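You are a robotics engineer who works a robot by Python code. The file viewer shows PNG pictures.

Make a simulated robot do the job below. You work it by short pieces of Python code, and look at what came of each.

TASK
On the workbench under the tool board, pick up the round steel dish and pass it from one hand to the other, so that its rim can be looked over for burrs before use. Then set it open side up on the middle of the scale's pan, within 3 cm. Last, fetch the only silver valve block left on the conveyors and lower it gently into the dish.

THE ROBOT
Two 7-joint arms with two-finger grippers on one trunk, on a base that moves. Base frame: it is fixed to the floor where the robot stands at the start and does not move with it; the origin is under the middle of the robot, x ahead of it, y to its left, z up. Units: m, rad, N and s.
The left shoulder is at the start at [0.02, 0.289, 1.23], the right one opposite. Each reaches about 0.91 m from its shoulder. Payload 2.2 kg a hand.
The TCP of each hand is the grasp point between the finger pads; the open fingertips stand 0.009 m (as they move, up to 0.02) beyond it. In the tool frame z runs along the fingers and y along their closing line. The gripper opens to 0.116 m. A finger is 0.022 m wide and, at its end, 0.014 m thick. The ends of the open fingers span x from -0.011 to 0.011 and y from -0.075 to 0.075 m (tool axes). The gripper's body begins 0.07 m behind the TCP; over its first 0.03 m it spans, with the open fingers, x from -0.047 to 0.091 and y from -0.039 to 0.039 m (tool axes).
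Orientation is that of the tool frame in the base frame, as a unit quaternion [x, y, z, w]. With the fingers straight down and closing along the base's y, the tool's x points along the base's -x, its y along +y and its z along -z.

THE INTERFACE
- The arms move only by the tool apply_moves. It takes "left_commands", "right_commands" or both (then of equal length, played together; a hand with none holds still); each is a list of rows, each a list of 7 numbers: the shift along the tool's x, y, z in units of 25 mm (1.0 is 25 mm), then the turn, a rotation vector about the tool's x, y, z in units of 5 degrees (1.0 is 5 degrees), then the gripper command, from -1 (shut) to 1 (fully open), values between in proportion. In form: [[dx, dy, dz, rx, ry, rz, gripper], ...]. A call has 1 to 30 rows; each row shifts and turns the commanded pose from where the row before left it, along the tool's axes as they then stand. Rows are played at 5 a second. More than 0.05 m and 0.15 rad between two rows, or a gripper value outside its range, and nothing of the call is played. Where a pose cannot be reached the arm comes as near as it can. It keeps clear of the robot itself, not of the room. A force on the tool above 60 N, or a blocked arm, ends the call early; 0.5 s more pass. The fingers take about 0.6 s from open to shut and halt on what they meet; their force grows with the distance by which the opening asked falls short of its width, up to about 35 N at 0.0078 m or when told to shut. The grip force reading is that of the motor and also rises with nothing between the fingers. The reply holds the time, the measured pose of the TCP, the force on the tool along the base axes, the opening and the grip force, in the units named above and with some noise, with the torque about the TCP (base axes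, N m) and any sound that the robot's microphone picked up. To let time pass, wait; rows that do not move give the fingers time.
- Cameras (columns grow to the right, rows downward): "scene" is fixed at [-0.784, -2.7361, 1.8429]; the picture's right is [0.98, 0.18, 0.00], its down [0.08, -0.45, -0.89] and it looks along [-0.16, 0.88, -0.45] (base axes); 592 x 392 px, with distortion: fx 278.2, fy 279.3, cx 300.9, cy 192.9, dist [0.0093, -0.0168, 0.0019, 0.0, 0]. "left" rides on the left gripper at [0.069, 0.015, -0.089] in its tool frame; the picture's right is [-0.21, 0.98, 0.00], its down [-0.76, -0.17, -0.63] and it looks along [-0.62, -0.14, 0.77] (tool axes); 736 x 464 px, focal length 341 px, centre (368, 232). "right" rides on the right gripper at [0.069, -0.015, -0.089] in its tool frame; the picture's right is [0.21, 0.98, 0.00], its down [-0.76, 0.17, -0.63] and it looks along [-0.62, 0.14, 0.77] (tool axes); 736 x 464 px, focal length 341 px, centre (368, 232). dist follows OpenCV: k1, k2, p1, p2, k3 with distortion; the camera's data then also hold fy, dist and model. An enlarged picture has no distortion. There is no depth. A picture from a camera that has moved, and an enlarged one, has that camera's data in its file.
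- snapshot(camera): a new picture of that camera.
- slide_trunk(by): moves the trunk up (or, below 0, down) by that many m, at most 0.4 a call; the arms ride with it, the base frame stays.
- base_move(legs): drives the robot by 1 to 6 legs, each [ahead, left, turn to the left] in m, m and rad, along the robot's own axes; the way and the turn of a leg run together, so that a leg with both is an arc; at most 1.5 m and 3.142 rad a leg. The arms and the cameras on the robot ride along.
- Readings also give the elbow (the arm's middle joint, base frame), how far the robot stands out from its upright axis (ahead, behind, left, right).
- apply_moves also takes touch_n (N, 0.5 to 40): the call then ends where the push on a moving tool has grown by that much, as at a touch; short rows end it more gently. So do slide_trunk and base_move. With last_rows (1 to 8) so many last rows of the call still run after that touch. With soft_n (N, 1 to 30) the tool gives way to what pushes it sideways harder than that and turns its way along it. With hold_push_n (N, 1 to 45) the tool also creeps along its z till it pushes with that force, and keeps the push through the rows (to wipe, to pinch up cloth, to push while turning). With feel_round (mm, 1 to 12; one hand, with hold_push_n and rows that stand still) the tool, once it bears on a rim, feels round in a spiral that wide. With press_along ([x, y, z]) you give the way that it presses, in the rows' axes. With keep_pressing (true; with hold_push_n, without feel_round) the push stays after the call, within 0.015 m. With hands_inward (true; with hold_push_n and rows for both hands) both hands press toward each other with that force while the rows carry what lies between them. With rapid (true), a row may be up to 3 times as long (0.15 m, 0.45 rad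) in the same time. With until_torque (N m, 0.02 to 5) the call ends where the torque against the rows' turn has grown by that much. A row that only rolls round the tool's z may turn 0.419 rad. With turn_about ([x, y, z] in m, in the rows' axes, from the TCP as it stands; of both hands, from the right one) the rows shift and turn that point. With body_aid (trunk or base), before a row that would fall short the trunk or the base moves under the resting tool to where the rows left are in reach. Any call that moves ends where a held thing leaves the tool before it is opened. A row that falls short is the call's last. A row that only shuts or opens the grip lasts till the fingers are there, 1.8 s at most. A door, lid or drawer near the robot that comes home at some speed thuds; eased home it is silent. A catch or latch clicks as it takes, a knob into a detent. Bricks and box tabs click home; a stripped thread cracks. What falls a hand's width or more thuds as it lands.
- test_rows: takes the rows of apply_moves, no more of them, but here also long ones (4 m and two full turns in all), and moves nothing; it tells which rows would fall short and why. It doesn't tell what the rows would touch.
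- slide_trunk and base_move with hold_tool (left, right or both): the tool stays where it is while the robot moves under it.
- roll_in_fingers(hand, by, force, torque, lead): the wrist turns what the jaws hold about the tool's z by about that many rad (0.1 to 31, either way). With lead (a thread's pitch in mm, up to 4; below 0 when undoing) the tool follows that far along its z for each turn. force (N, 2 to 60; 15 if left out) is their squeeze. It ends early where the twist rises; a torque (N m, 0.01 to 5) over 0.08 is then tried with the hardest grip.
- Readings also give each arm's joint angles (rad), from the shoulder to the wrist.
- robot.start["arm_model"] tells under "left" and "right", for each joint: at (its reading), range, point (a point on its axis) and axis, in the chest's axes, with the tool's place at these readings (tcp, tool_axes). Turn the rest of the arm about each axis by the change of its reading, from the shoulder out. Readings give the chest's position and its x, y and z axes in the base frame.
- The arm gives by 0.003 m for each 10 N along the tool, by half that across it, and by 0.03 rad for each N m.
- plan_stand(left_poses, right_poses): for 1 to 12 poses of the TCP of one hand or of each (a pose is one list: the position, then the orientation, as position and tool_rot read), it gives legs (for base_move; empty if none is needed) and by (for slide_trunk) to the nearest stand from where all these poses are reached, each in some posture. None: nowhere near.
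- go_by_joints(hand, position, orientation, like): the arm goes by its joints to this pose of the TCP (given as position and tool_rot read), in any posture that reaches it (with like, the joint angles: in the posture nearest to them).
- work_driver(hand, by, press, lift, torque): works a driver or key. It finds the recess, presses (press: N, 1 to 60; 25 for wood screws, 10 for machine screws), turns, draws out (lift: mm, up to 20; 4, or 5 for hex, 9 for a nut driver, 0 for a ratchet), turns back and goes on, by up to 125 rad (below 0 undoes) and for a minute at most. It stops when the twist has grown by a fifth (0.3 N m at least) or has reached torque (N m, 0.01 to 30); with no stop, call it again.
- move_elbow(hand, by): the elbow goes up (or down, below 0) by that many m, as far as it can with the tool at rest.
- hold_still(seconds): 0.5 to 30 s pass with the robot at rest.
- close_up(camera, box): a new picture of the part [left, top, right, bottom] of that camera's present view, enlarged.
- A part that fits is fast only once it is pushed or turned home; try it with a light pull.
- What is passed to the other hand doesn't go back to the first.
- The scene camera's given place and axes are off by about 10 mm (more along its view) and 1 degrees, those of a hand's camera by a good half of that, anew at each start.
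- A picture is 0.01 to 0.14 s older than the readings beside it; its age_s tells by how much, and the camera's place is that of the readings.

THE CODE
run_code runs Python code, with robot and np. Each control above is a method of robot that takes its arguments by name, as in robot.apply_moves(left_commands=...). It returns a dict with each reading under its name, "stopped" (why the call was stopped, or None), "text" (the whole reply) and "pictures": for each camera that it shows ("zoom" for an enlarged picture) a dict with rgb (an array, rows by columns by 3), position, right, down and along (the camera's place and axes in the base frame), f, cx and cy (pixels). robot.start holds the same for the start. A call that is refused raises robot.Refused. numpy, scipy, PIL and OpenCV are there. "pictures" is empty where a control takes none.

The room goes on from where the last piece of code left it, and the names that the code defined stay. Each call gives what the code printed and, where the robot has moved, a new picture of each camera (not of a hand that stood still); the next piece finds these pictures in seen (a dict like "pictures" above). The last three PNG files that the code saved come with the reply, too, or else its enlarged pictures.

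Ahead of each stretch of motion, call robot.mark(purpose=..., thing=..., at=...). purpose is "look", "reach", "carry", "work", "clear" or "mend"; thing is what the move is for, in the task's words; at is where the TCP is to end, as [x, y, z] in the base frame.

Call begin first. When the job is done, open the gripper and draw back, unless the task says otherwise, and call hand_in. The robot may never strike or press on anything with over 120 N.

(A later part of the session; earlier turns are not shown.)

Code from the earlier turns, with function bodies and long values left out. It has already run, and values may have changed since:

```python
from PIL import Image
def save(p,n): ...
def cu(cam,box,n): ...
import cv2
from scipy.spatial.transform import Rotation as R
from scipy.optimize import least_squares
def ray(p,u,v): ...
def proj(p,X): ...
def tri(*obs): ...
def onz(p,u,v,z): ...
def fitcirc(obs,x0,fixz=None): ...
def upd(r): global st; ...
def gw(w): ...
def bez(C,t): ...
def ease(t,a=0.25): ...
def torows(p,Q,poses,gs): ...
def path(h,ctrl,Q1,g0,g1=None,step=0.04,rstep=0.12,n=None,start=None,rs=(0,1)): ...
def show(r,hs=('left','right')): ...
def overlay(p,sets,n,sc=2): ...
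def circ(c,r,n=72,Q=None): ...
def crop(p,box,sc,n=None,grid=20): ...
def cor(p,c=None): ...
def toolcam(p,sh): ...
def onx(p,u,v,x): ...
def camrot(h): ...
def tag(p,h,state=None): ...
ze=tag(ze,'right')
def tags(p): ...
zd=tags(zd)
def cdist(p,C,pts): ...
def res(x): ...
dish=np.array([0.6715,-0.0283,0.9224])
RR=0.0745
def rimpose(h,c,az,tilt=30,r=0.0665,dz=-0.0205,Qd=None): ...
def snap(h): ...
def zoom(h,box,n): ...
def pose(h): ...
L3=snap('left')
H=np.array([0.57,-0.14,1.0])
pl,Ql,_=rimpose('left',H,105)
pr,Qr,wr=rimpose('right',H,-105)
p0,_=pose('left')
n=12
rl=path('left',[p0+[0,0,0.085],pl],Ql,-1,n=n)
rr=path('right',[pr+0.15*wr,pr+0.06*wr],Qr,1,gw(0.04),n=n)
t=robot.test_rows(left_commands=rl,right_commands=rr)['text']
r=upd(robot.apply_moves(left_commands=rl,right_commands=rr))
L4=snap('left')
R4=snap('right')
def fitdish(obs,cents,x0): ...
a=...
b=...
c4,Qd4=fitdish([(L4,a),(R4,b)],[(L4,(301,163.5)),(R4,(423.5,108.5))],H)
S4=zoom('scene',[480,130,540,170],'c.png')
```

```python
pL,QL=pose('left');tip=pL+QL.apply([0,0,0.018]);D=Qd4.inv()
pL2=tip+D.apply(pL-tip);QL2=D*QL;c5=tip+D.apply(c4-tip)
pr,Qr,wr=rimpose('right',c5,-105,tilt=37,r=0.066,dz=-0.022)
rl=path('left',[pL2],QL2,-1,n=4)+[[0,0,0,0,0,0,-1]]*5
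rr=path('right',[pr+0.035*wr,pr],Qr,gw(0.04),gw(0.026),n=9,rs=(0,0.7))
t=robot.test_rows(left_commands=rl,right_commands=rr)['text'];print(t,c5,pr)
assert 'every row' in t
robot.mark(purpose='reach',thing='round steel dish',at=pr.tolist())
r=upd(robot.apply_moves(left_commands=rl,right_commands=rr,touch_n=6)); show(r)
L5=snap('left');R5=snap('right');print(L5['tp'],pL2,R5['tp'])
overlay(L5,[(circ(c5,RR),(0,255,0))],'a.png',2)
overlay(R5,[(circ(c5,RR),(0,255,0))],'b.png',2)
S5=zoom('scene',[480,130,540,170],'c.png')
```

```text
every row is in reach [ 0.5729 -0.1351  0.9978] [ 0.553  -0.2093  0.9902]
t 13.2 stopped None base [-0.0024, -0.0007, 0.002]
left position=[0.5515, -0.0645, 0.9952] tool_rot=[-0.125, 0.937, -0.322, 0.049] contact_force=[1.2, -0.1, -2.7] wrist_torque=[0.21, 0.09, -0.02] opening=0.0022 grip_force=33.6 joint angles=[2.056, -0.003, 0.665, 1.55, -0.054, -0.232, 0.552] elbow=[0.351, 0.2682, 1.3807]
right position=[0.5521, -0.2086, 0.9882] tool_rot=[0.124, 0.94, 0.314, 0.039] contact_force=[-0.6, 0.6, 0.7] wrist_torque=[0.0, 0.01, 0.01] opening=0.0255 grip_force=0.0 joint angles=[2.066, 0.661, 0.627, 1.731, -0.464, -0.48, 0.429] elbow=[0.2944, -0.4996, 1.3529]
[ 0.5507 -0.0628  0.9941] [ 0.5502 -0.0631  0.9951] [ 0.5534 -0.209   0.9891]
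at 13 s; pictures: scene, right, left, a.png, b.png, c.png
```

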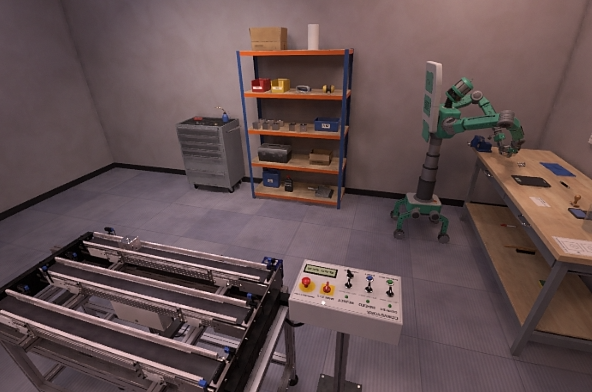

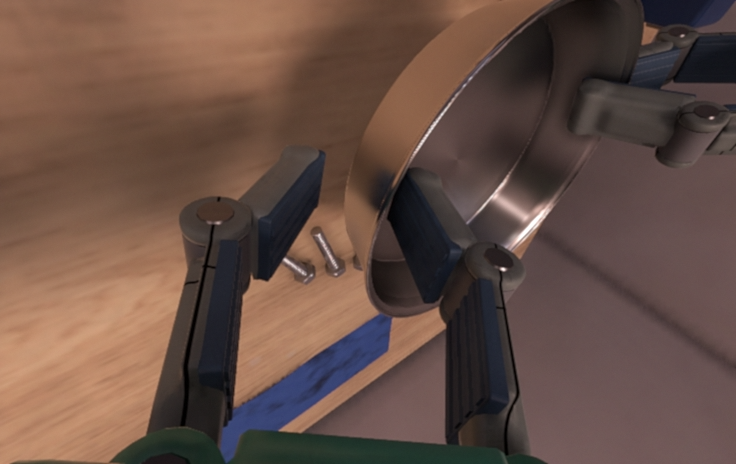

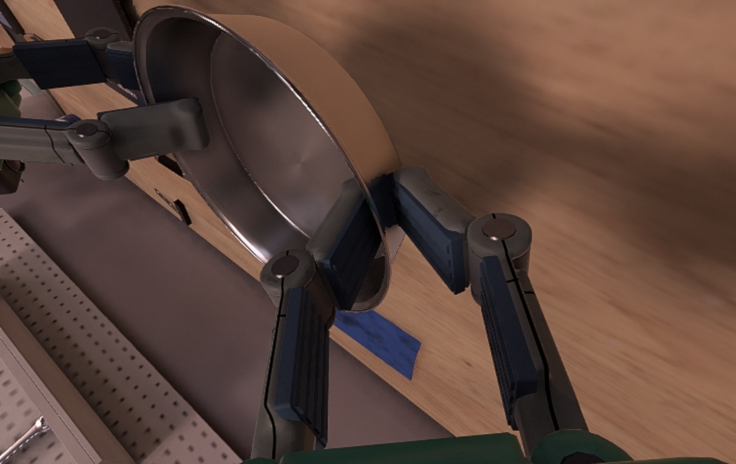

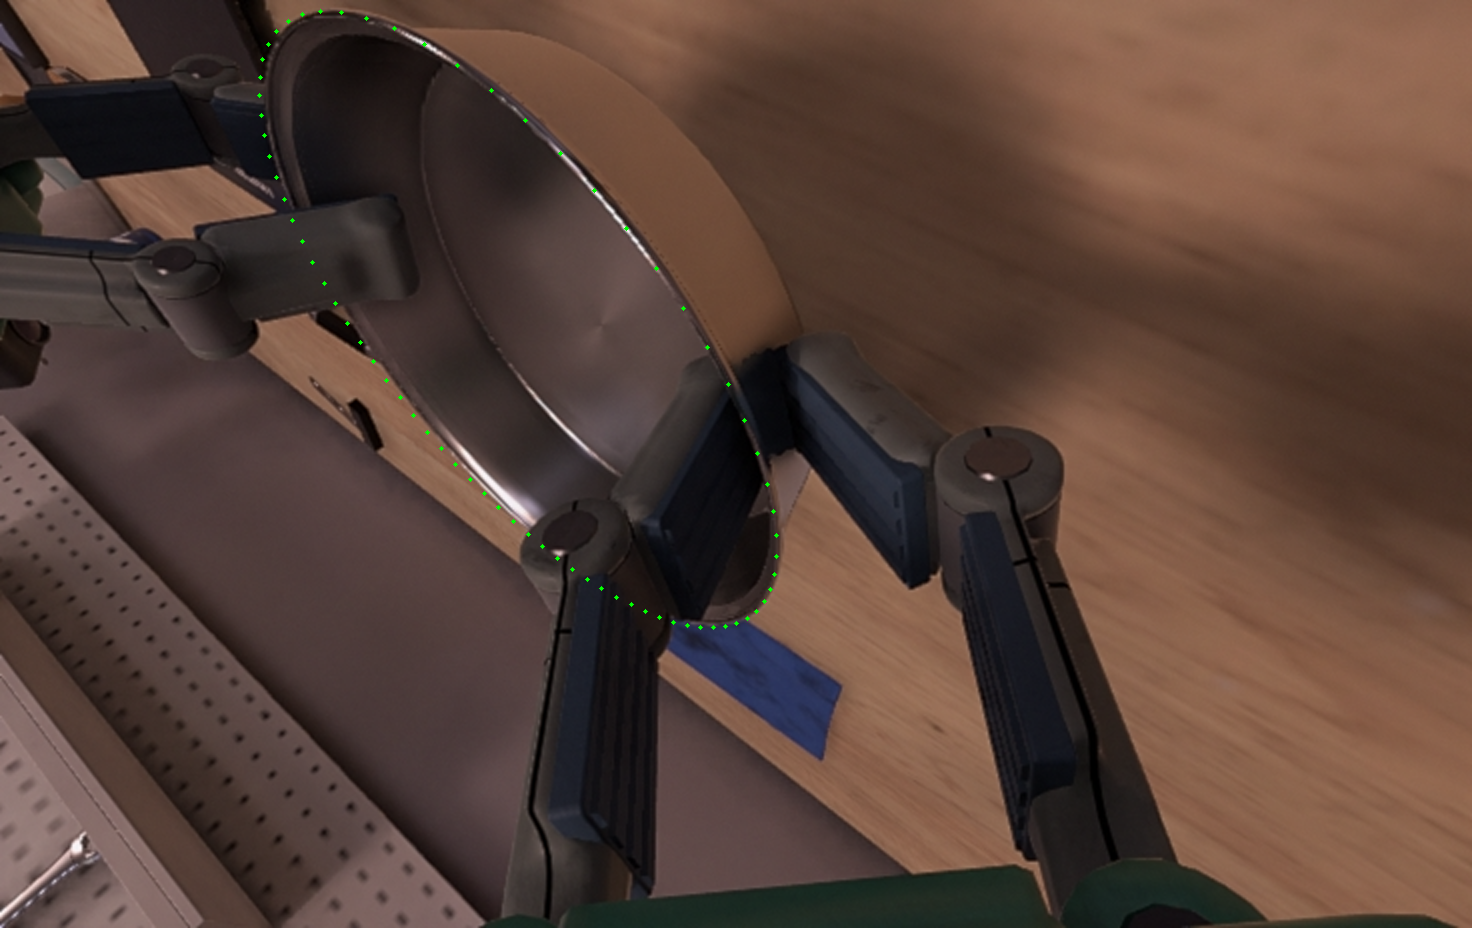

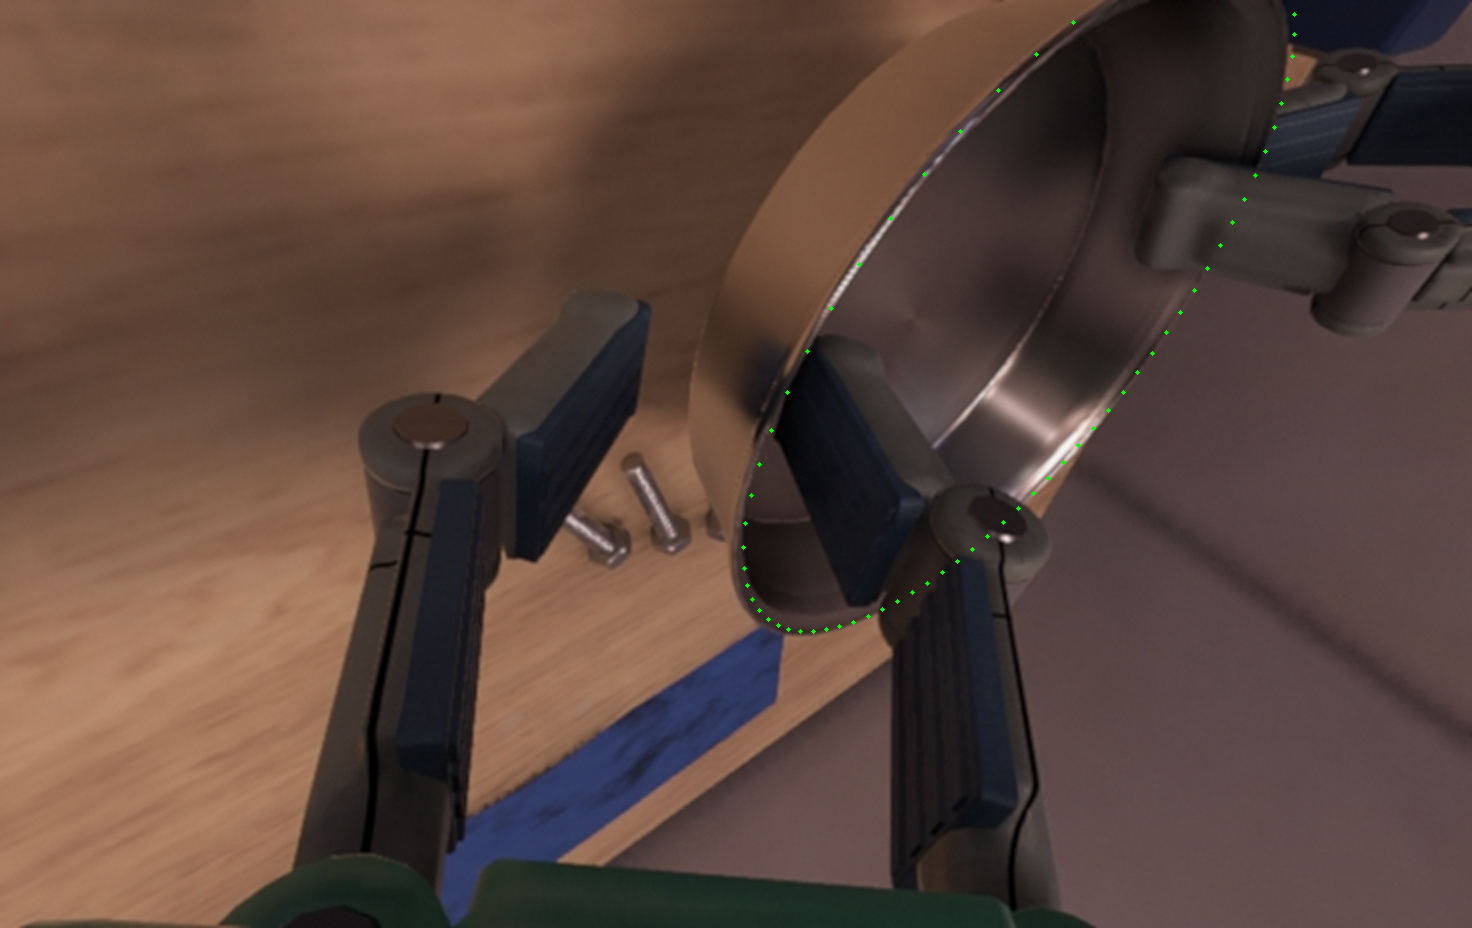

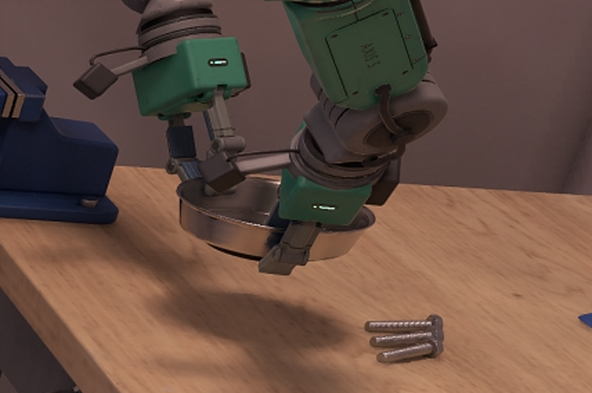

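```python
r=upd(robot.apply_moves(right_commands=[[0,0,0,0,0,0,-1]]*3)); show(r)
zec=cor(ze);zdc=cor(zd)
print('logo',tri((zec,354,396),(zdc,400,185),(L4,85,121)))
print('display',tri((zec,360,132),(zdc,123,156)),tri((zec,361,176),(zdc,158,158)),'button',tri((zec,163,101),(zdc,181,197)))
# top view of the scale from three cameras
def ortho(p,x0,x1,y0,y1,z,res=0.0008):
    xs=np.arange(x1,x0,-res);ys=np.arange(y1,y0,-res);X,Y=np.meshgrid(xs,ys,indexing='ij')
    U=proj(p,np.stack([X.ravel(),Y.ravel(),z+0*X.ravel()],1)).reshape(*X.shape,2).astype(np.float32)
    im=cv2.remap(p['rgb'],U[...,0]-.5,U[...,1]-.5,cv2.INTER_LINEAR);return (255*(im/255.)**0.7).astype(np.uint8)
Image.fromarray(np.hstack([ortho(p,0.42,0.78,-0.70,-0.38,0.897) for p in(zec,zdc,L4)])).save('a.png')
```

```text
t 14.4 stopped None base [-0.0024, -0.0007, 0.002]
left position=[0.5518, -0.0646, 0.9954] tool_rot=[-0.123, 0.937, -0.323, 0.047] contact_force=[-0.4, -3.3, -4.1] wrist_torque=[0.2, 0.13, -0.12] opening=0.0022 grip_force=33.3 joint angles=[2.053, -0.003, 0.668, 1.545, -0.054, -0.239, 0.55] elbow=[0.3521, 0.267, 1.3787]
right position=[0.5517, -0.2083, 0.9883] tool_rot=[0.122, 0.941, 0.314, 0.038] contact_force=[-0.4, 2.4, -0.4] wrist_torque=[-0.05, -0.09, 0.15] opening=0.0036 grip_force=34.1 joint angles=[2.065, 0.661, 0.63, 1.731, -0.466, -0.482, 0.424] elbow=[0.2961, -0.4969, 1.348]
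logo (array([ 0.6838, -0.5245,  0.8992]), [0.0013252179105984543, 0.0010151256522519644, 0.00035107310722134793])
display (array([ 0.4983, -0.4969,  0.8995]), [0.00043662344914403487, 0.00043662344914380507]) (array([ 0.5225, -0.4992,  0.9003]), [0.0004329428641458873, 0.00043294286414570174]) button (array([ 0.5   , -0.5825,  0.9033]), [0.00012792398028447575, 0.00012792398028470825])
at 14 s; pictures: scene, right, a.png
```

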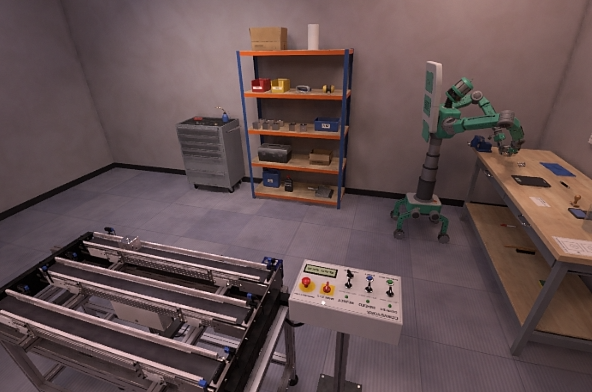

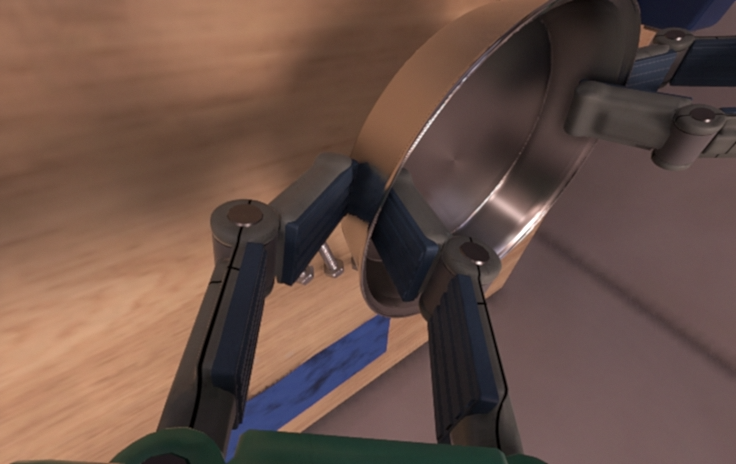

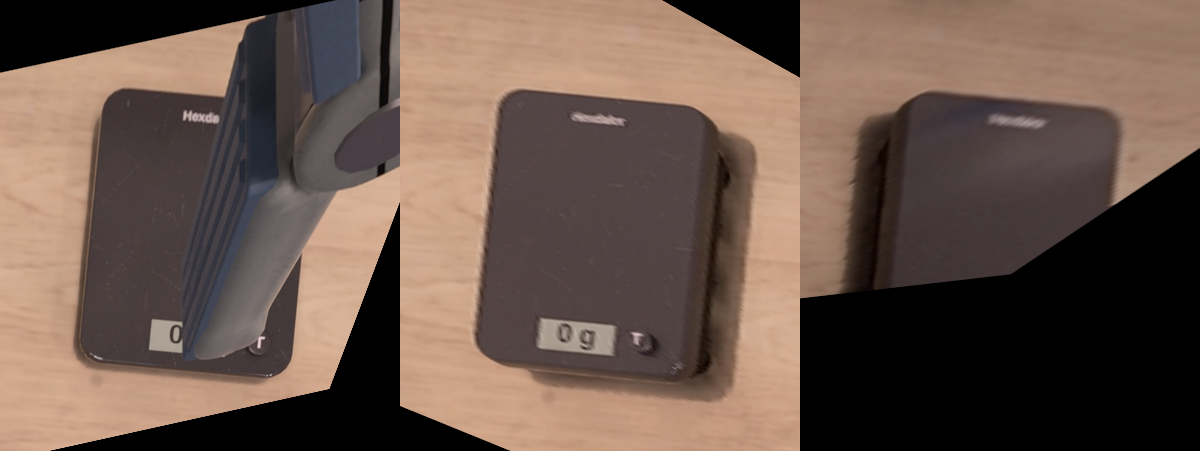

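```python
Qdown=R.from_quat([0,1,0,0])
pL,QL=pose('left');_,_,wl=rimpose('left',c5,105)
restL=np.array([0.36,0.22,1.15])
rl=[[0,0,0,0,0,0,gw(0.026)]]+path('left',[pL+0.17*wl,restL],Qdown,gw(0.026),gw(0.04),rs=(0.12,1))
t=robot.test_rows(left_commands=rl)['text'];print(t,len(rl))
assert 'every row' in t
robot.mark(purpose='clear',thing='round steel dish',at=restL.tolist())
r=upd(robot.apply_moves(left_commands=rl)); show(r)
R6=snap('right');print(R6['tp'])
overlay(R6,[(circ(c5,RR),(0,255,0))],'b.png',2)
S6=zoom('scene',[480,130,540,170],'c.png');overlay(S6,[(circ(c5,RR),(0,255,0))],'c.png',2)
```

```text
every row is in reach 15
t 18.3 stopped None base [-0.0025, -0.0007, 0.002]
left position=[0.3602, 0.2209, 1.1497] tool_rot=[-0.002, 1.0, -0.001, 0.002] contact_force=[0.4, -0.2, -0.1] wrist_torque=[-0.01, 0.02, 0.01] opening=0.0372 grip_force=0.0 joint angles=[2.927, 0.188, 0.328, 2.231, -0.346, -0.785, 0.539] elbow=[0.1234, 0.3483, 1.5735]
right position=[0.5536, -0.2095, 0.988] tool_rot=[0.124, 0.941, 0.312, 0.037] contact_force=[0.1, 0.6, 0.2] wrist_torque=[-0.2, 0.07, 0.02] opening=0.0036 grip_force=34.0 joint angles=[2.063, 0.658, 0.627, 1.723, -0.463, -0.487, 0.429] elbow=[0.294, -0.4984, 1.3512]
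[ 0.5522 -0.2091  0.9885]
at 18 s; pictures: scene, left, b.png, c.png
```

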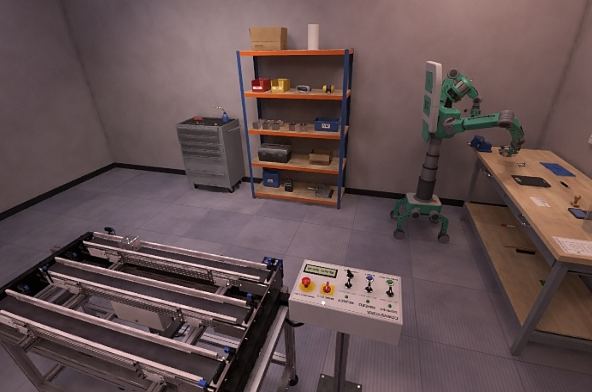

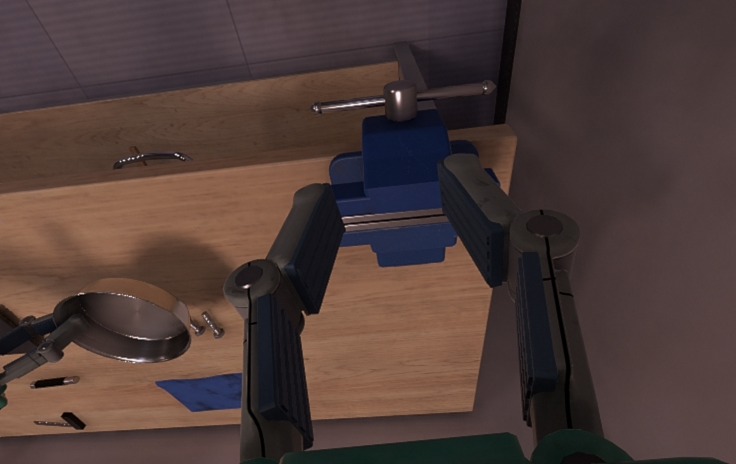

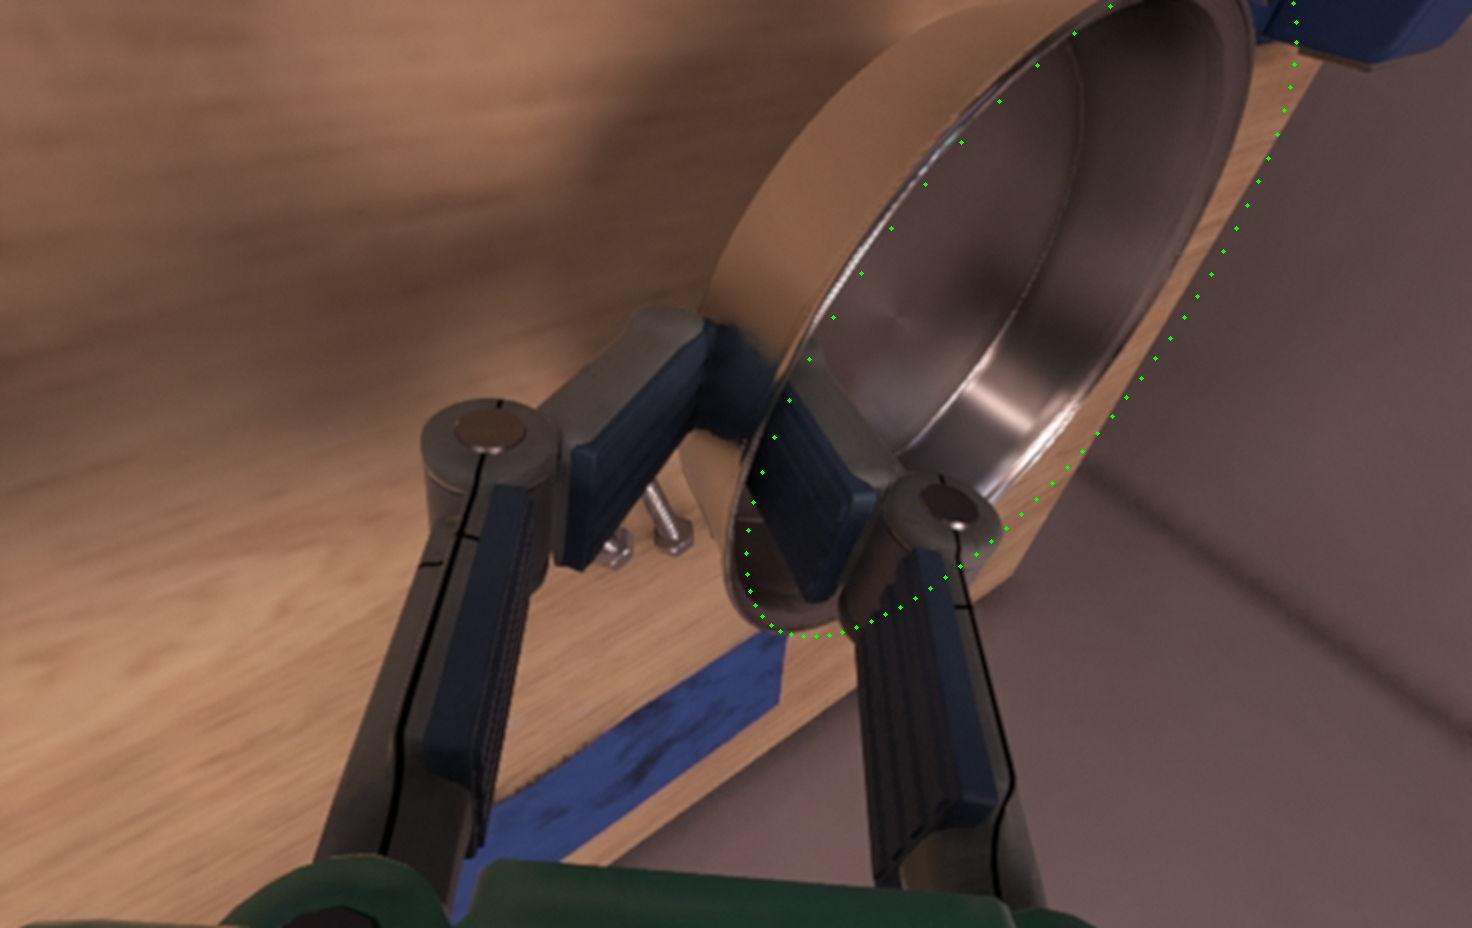

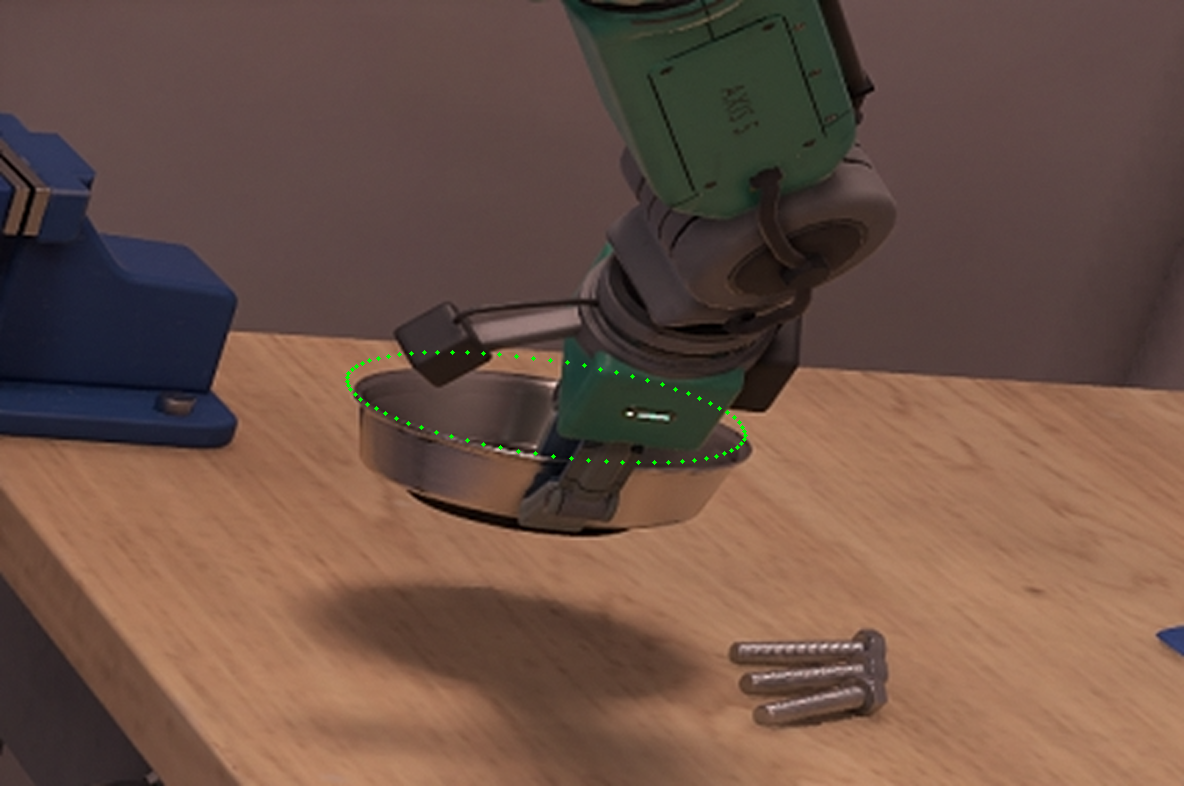

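```python
b=np.array([(1100,2),(1020,60),(920,165),(820,305),(750,440),(725,560),(745,615),(790,632),(1000,497),(1075,420),(1150,310),(1215,185),(1253,60),(1245,10)])/2
c6,Qd6=fitdish([(R6,b)],[(R6,(449,158.5))],c5)
pR,QR=pose('right');tip=pR+QR.apply([0,0,0.018])
rel=Qd6.inv().apply(c6-tip);print('centre from tip when level',rel)
SC=np.array([0.600,-0.538,0.8995+0.0414])
Y=R.from_euler('z',-15,degrees=True)
Qp=Y*R.from_rotvec(-0.35*Qd6.as_rotvec())*QR
pp=SC-Y.apply(rel)-Qp.apply([0,0,0.018])
rr=path('right',[pR+[0,-0.15,0.005],pp+[0,0,0.07],pp+[0,0,0.02]],Qp,-1,step=0.035)
t=robot.test_rows(right_commands=rr)['text'];print(t,len(rr),pp)
assert 'every row' in t
robot.mark(purpose='carry',thing='round steel dish',at=pp.tolist())
r=upd(robot.apply_moves(right_commands=rr)); show(r,['right'])
R7=snap('right');print(R7['tp'])
S7=zoom('scene',[502,155,562,195],'c.png');overlay(S7,[(circ(SC+[0,0,0.02],RR),(0,255,0))],'c.png',2)
overlay(R7,[(circ(SC+[0,0,0.02],RR),(0,255,0)),([[0.5,-0.5825,0.9033],[0.4983,-0.4969,0.8995],[0.5225,-0.4992,0.9003]],(255,0,0))],'b.png',2)
```

```text
fit [ 0.575  -0.1371  0.9924] [-1.7545  1.0542] rms 0.6460655455829794
centre from tip when level [0.0198 0.0609 0.0206]
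every row is in reach 16 [ 0.5597 -0.6012  0.9347]
t 22.0 stopped None base [-0.0024, -0.0007, 0.002]
right position=[0.5611, -0.6008, 0.9542] tool_rot=[0.246, 0.915, 0.31, 0.084] contact_force=[-0.2, 1.3, -3.4] wrist_torque=[-0.18, 0.09, -0.02] opening=0.0036 grip_force=33.8 joint angles=[1.873, 1.091, 0.639, 1.023, -0.319, -1.042, -0.101] elbow=[0.2013, -0.6054, 1.2608]
[ 0.5606 -0.602   0.9547]
at 22 s; pictures: scene, right, c.png, b.png
```

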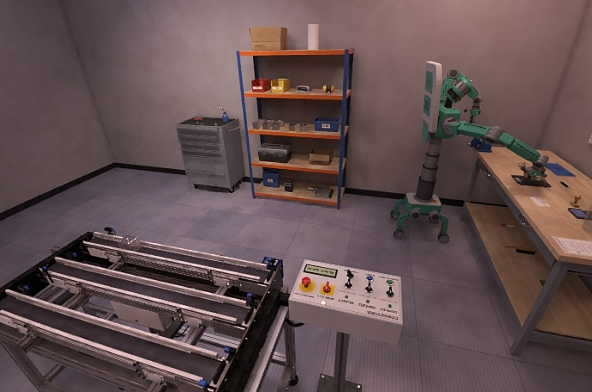

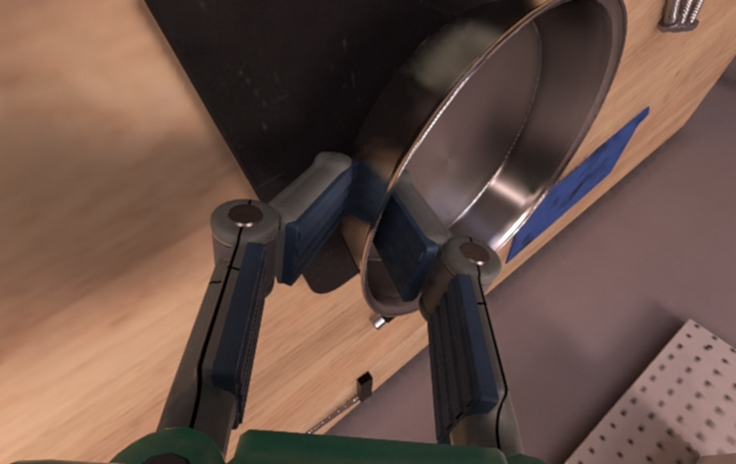

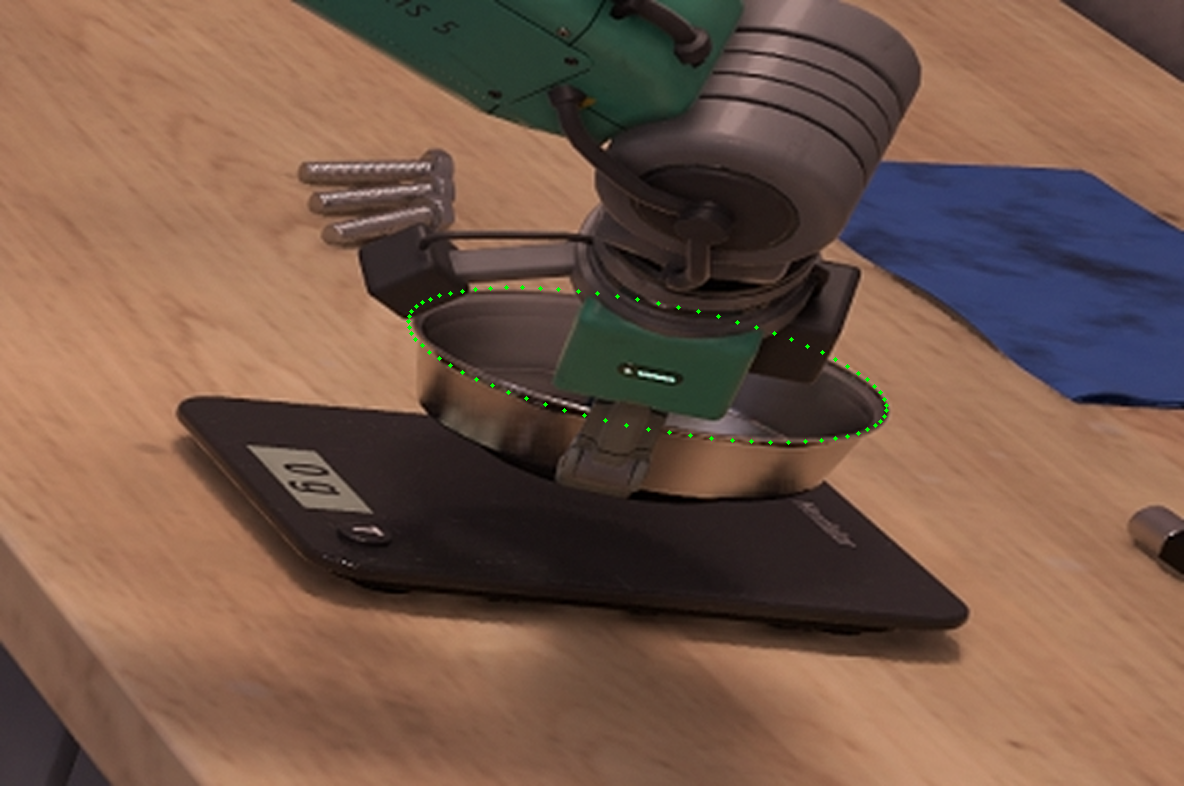

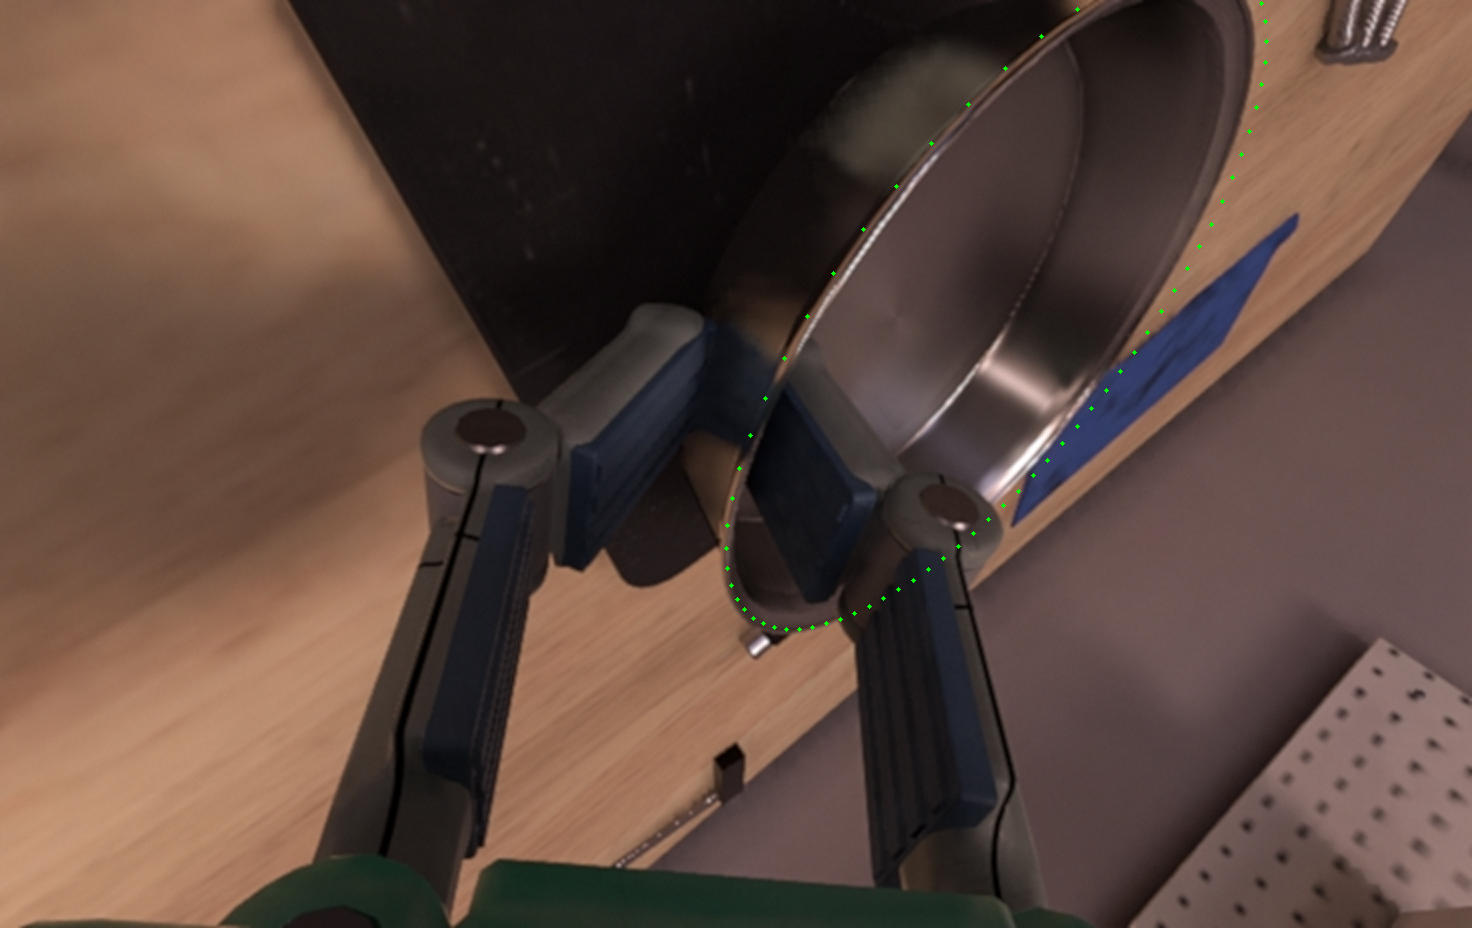

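```python
def lin(h,d,n,g):
    _,Q=pose(h);v=Q.inv().apply(np.array(d,float))/0.025/n
    return [[*map(float,v),0,0,0,g]]*n
rr=lin('right',[0,0,-0.014],3,-1)+lin('right',[0,0,-0.009],6,-1)
r=upd(robot.apply_moves(right_commands=rr,touch_n=3.5)); show(r,['right'])
R8=snap('right');print(R8['tp'])
S8=zoom('scene',[502,155,562,195],'c.png');overlay(S8,[(circ(SC,RR),(0,255,0))],'c.png',2)
```

```text
t 24.5 stopped stopped in row 9 (right hand): the force on the tool changed by as much as was asked; the commanded pose now lies on the row's line, as far along as the tool got base [-0.0024, -0.0007, 0.002]
right position=[0.5609, -0.602, 0.9324] tool_rot=[0.246, 0.914, 0.312, 0.083] contact_force=[-0.4, -0.4, -0.9] wrist_torque=[-0.06, 0.02, -0.04] opening=0.0036 grip_force=33.9 joint angles=[1.806, 1.079, 0.654, 0.998, -0.278, -1.023, -0.147] elbow=[0.2098, -0.5997, 1.2478]
[ 0.561  -0.6018  0.9327]
at 24 s; pictures: scene, right, c.png
```

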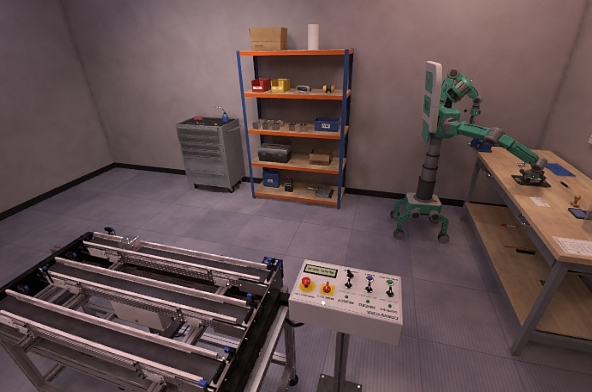

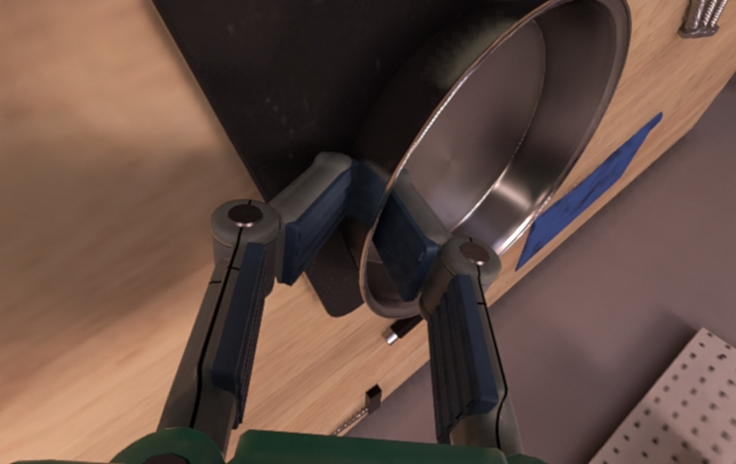

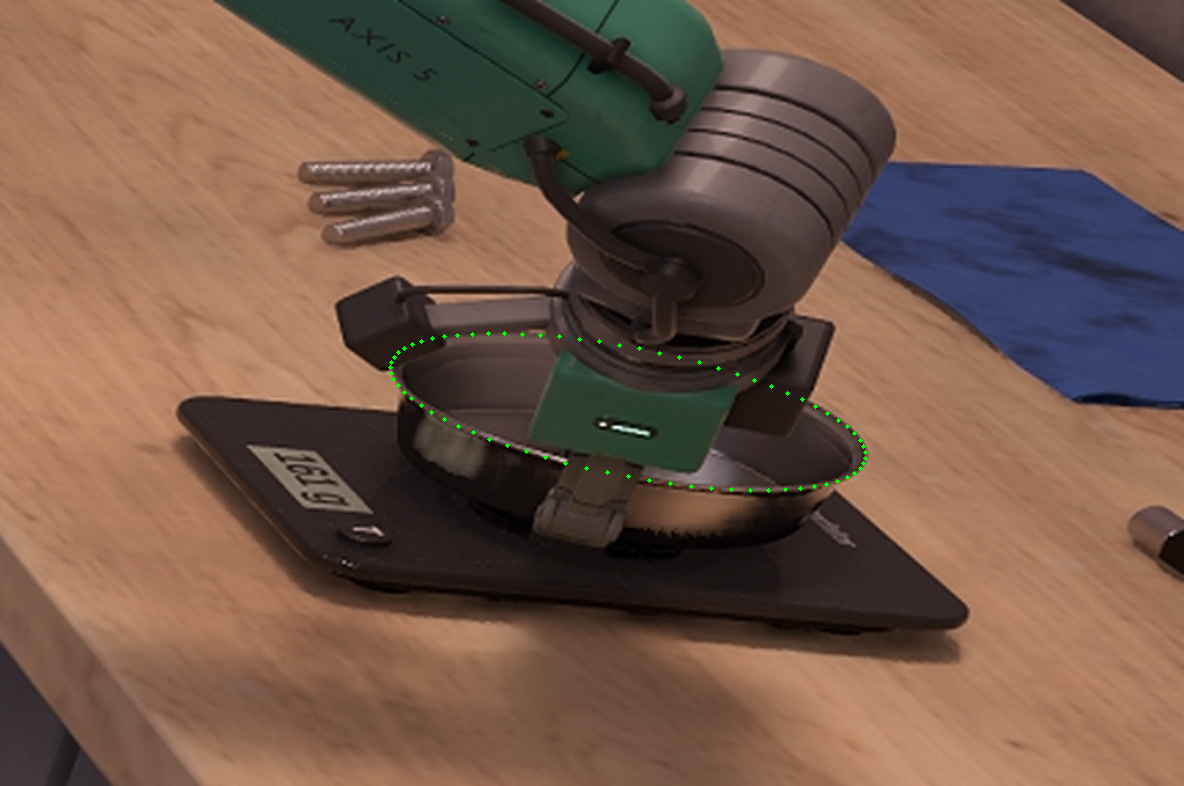

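```python
S=snap('scene')
zB=zoom('scene',[108,226,156,258],'a.png')
zC=zoom('scene',[200,240,420,392],'b.png')
for z in(0.8,0.85,0.9,0.95): print(z,onz(S,130,239,z),onz(S,93,232,z),onz(S,283,259,z),onz(S,304,260,z),onz(S,401,277,z))
def grid(im,x0,x1,y0,y1,res,step=0.5):
    im=im.copy()
    for x in np.arange(np.ceil(x0/step)*step,x1,step):
        v=int((x1-x)/res);cv2.line(im,(0,v),(im.shape[1],v),(0,255,0),1);cv2.putText(im,f'x{x:.2f}',(2,v-3),0,0.4,(255,255,0),1)
    for y in np.arange(np.ceil(y0/step)*step,y1,step):
        u=int((y1-y)/res);cv2.line(im,(u,0),(u,im.shape[0]),(0,255,0),1);cv2.putText(im,f'y{y:.2f}',(u+2,12),0,0.4,(255,255,0),1)
    return im
Image.fromarray(grid(ortho(S,-3.5,1.2,-2.5,1.5,0,0.005),-3.5,1.2,-2.5,1.5,0.005)).save('c.png')
```

```text
0.8 [-2.0868 -1.5535  0.8   ] [-2.3837 -1.5247  0.8   ] [-1.1037 -1.5843  0.8   ] [-0.9878 -1.5741  0.8   ] [-0.4841 -1.6201  0.8   ]
0.85 [-2.0237 -1.6103  0.85  ] [-2.3063 -1.5829  0.85  ] [-1.0879 -1.6397  0.85  ] [-0.9775 -1.6299  0.85  ] [-0.4981 -1.6737  0.85  ]
0.9 [-1.9606 -1.6671  0.9   ] [-2.2289 -1.6411  0.9   ] [-1.0721 -1.695   0.9   ] [-0.9673 -1.6858  0.9   ] [-0.5121 -1.7273  0.9   ]
0.95 [-1.8975 -1.7239  0.95  ] [-2.1515 -1.6993  0.95  ] [-1.0563 -1.7503  0.95  ] [-0.9571 -1.7416  0.95  ] [-0.526  -1.7809  0.95  ]
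at 24 s; pictures: a.png, b.png, c.png
```

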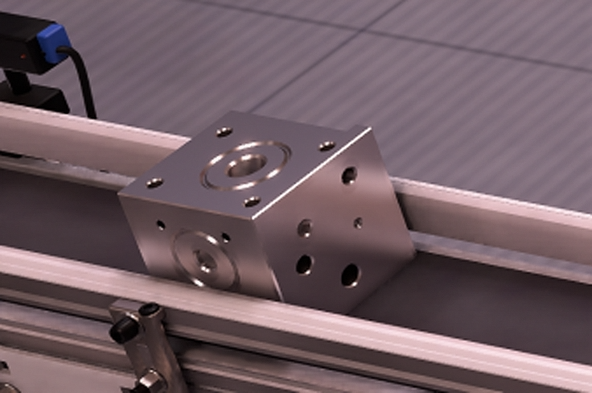

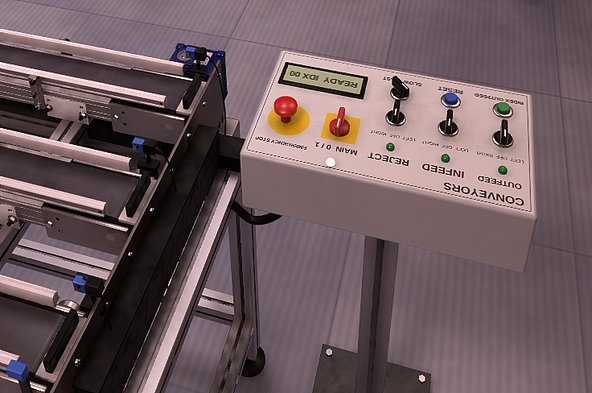

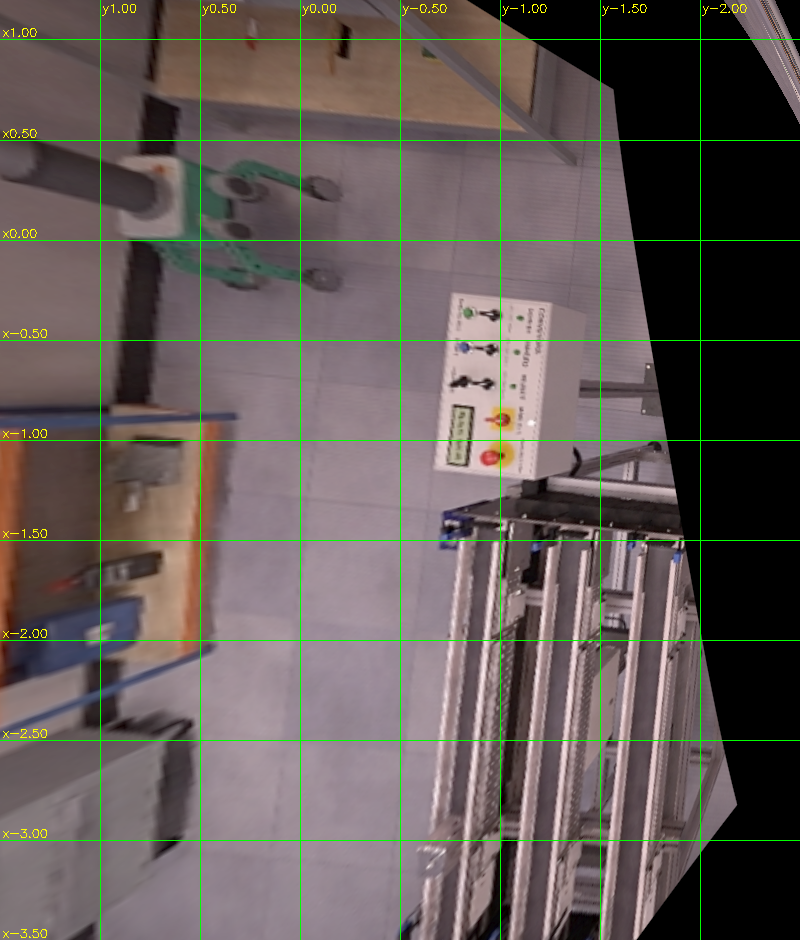

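```python
ft=onz(zC,252,362,0.01);print('foot',ft,'post',onz(zC,329,352,0.01),onz(zC,422,378,0.01))
zD=zoom('scene',[225,245,345,325],'a.png')
overlay(zD,[([[ft[0],ft[1],z] for z in np.arange(0.4,1.01,0.05)],(0,255,0)),([[ft[0],ft[1],0.8]],(255,0,0))],'a.png',2)
for z in(0.85,0.9,0.95,1.0):
    c=np.array([onz(zB,u,v,z) for u,v in[(118,192),(252,219),(372,127),(235,110)]])
    o,d=ray(zB,415,255);k=((c[2,:2]-o[:2])@d[:2])/(d[:2]@d[:2])
    print(z,c.mean(0),np.linalg.norm(c-np.roll(c,-1,0),axis=1),'h',z-(o+k*d)[2],[round(np.degrees(np.arctan2(*(c[j]-c[i])[1::-1])),1) for i,j in((0,1),(3,2),(1,2),(0,3))])
a_,b_=onz(S,93,233,0.9),onz(S,266,265,0.9);print('rail dir',np.degrees(np.arctan2(*(b_-a_)[1::-1])))
zE=zoom('scene',[0,270,183,392],'b.png')
```

```text
foot [-1.0328 -1.778   0.01  ] post [-0.854  -1.7244  0.01  ] [-0.6335 -1.7458  0.01  ]
0.85 [-2.0356 -1.6136  0.85  ] [0.0794 0.0736 0.0775 0.0675] h 0.0779451511477004 [np.float64(-6.0), np.float64(-1.5), np.float64(84.6), np.float64(82.9)]
0.9 [-1.9719 -1.6702  0.9   ] [0.0754 0.0699 0.0736 0.0641] h 0.0740059775616767 [np.float64(-6.0), np.float64(-1.5), np.float64(84.6), np.float64(82.9)]
0.95 [-1.9082 -1.7269  0.95  ] [0.0714 0.0661 0.0697 0.0606] h 0.07006680397565301 [np.float64(-6.0), np.float64(-1.5), np.float64(84.6), np.float64(82.9)]
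1.0 [-1.8445 -1.7835  1.    ] [0.0674 0.0624 0.0657 0.0572] h 0.06612763038962932 [np.float64(-6.0), np.float64(-1.5), np.float64(84.6), np.float64(82.9)]
rail dir -5.304238890220693
at 24 s; pictures: a.png, b.png
```

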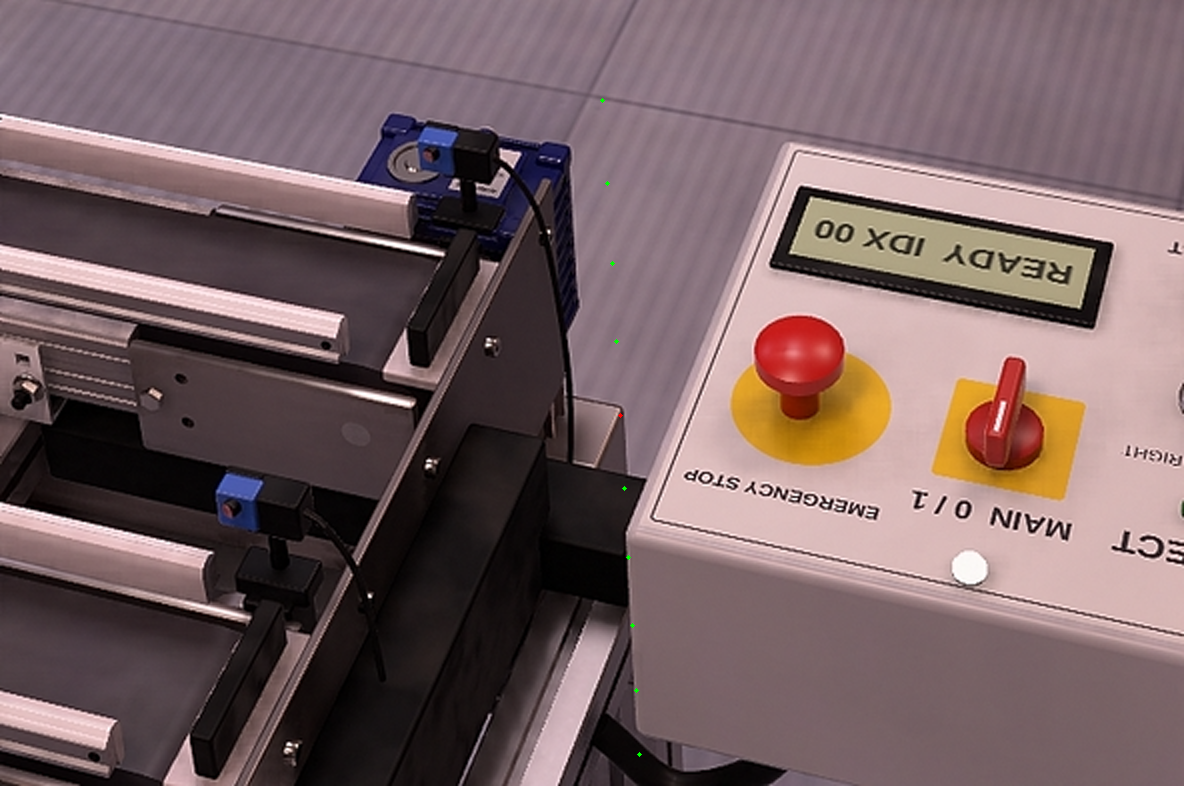

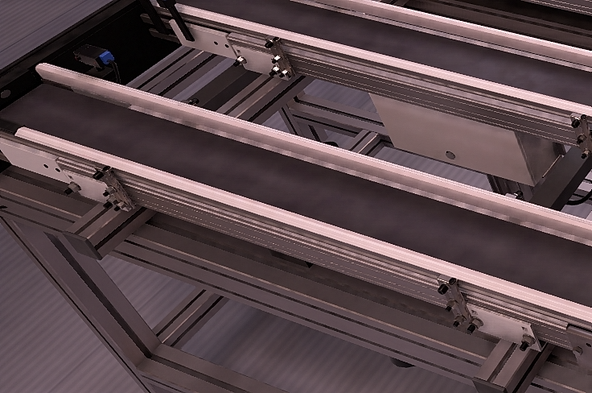

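```python
pR,QR=pose('right');_,_,wr=rimpose('right',SC,-120)
restR=np.array([0.42,-0.28,1.15])
rr=path('right',[pR+0.17*wr,restR],Qdown,0,rs=(0.12,1))
for i,row in enumerate(rr): row[6]=gw(float(np.interp(i,[0,1,3,4,len(rr)-3],[0.014,0.016,0.024,0.03,0.116])))
rr=[[0,0,0,0,0,0,gw(0.014)]]+rr
t=robot.test_rows(right_commands=rr)['text'];print(t,len(rr))
assert 'every row' in t
robot.mark(purpose='clear',thing='round steel dish',at=restR.tolist())
r=upd(robot.apply_moves(right_commands=rr)); show(r,['right']);print(r['stands out'])
R9=snap('right');print(R9['tp'])
S9=zoom('scene',[502,155,562,195],'c.png');overlay(S9,[(circ(SC,RR),(0,255,0))],'c.png',2)
overlay(R9,[(circ(SC,RR),(0,255,0))],'b.png',2)
```

```text
every row is in reach 17
t 29.0 stopped None base [-0.0024, -0.0007, 0.002]
right position=[0.4186, -0.2806, 1.1509] tool_rot=[-0.004, 1.0, -0.001, 0.0] contact_force=[-0.2, 0.6, -0.2] wrist_torque=[0.0, -0.03, -0.01] opening=0.1144 grip_force=0.1 joint angles=[2.683, 0.607, 0.531, 2.059, -0.846, -1.096, 0.789] elbow=[0.1823, -0.4817, 1.4934]
[0.474, 0.275, 0.411, 0.565]
[ 0.4175 -0.2809  1.1521]
at 29 s; pictures: scene, right, c.png, b.png
```

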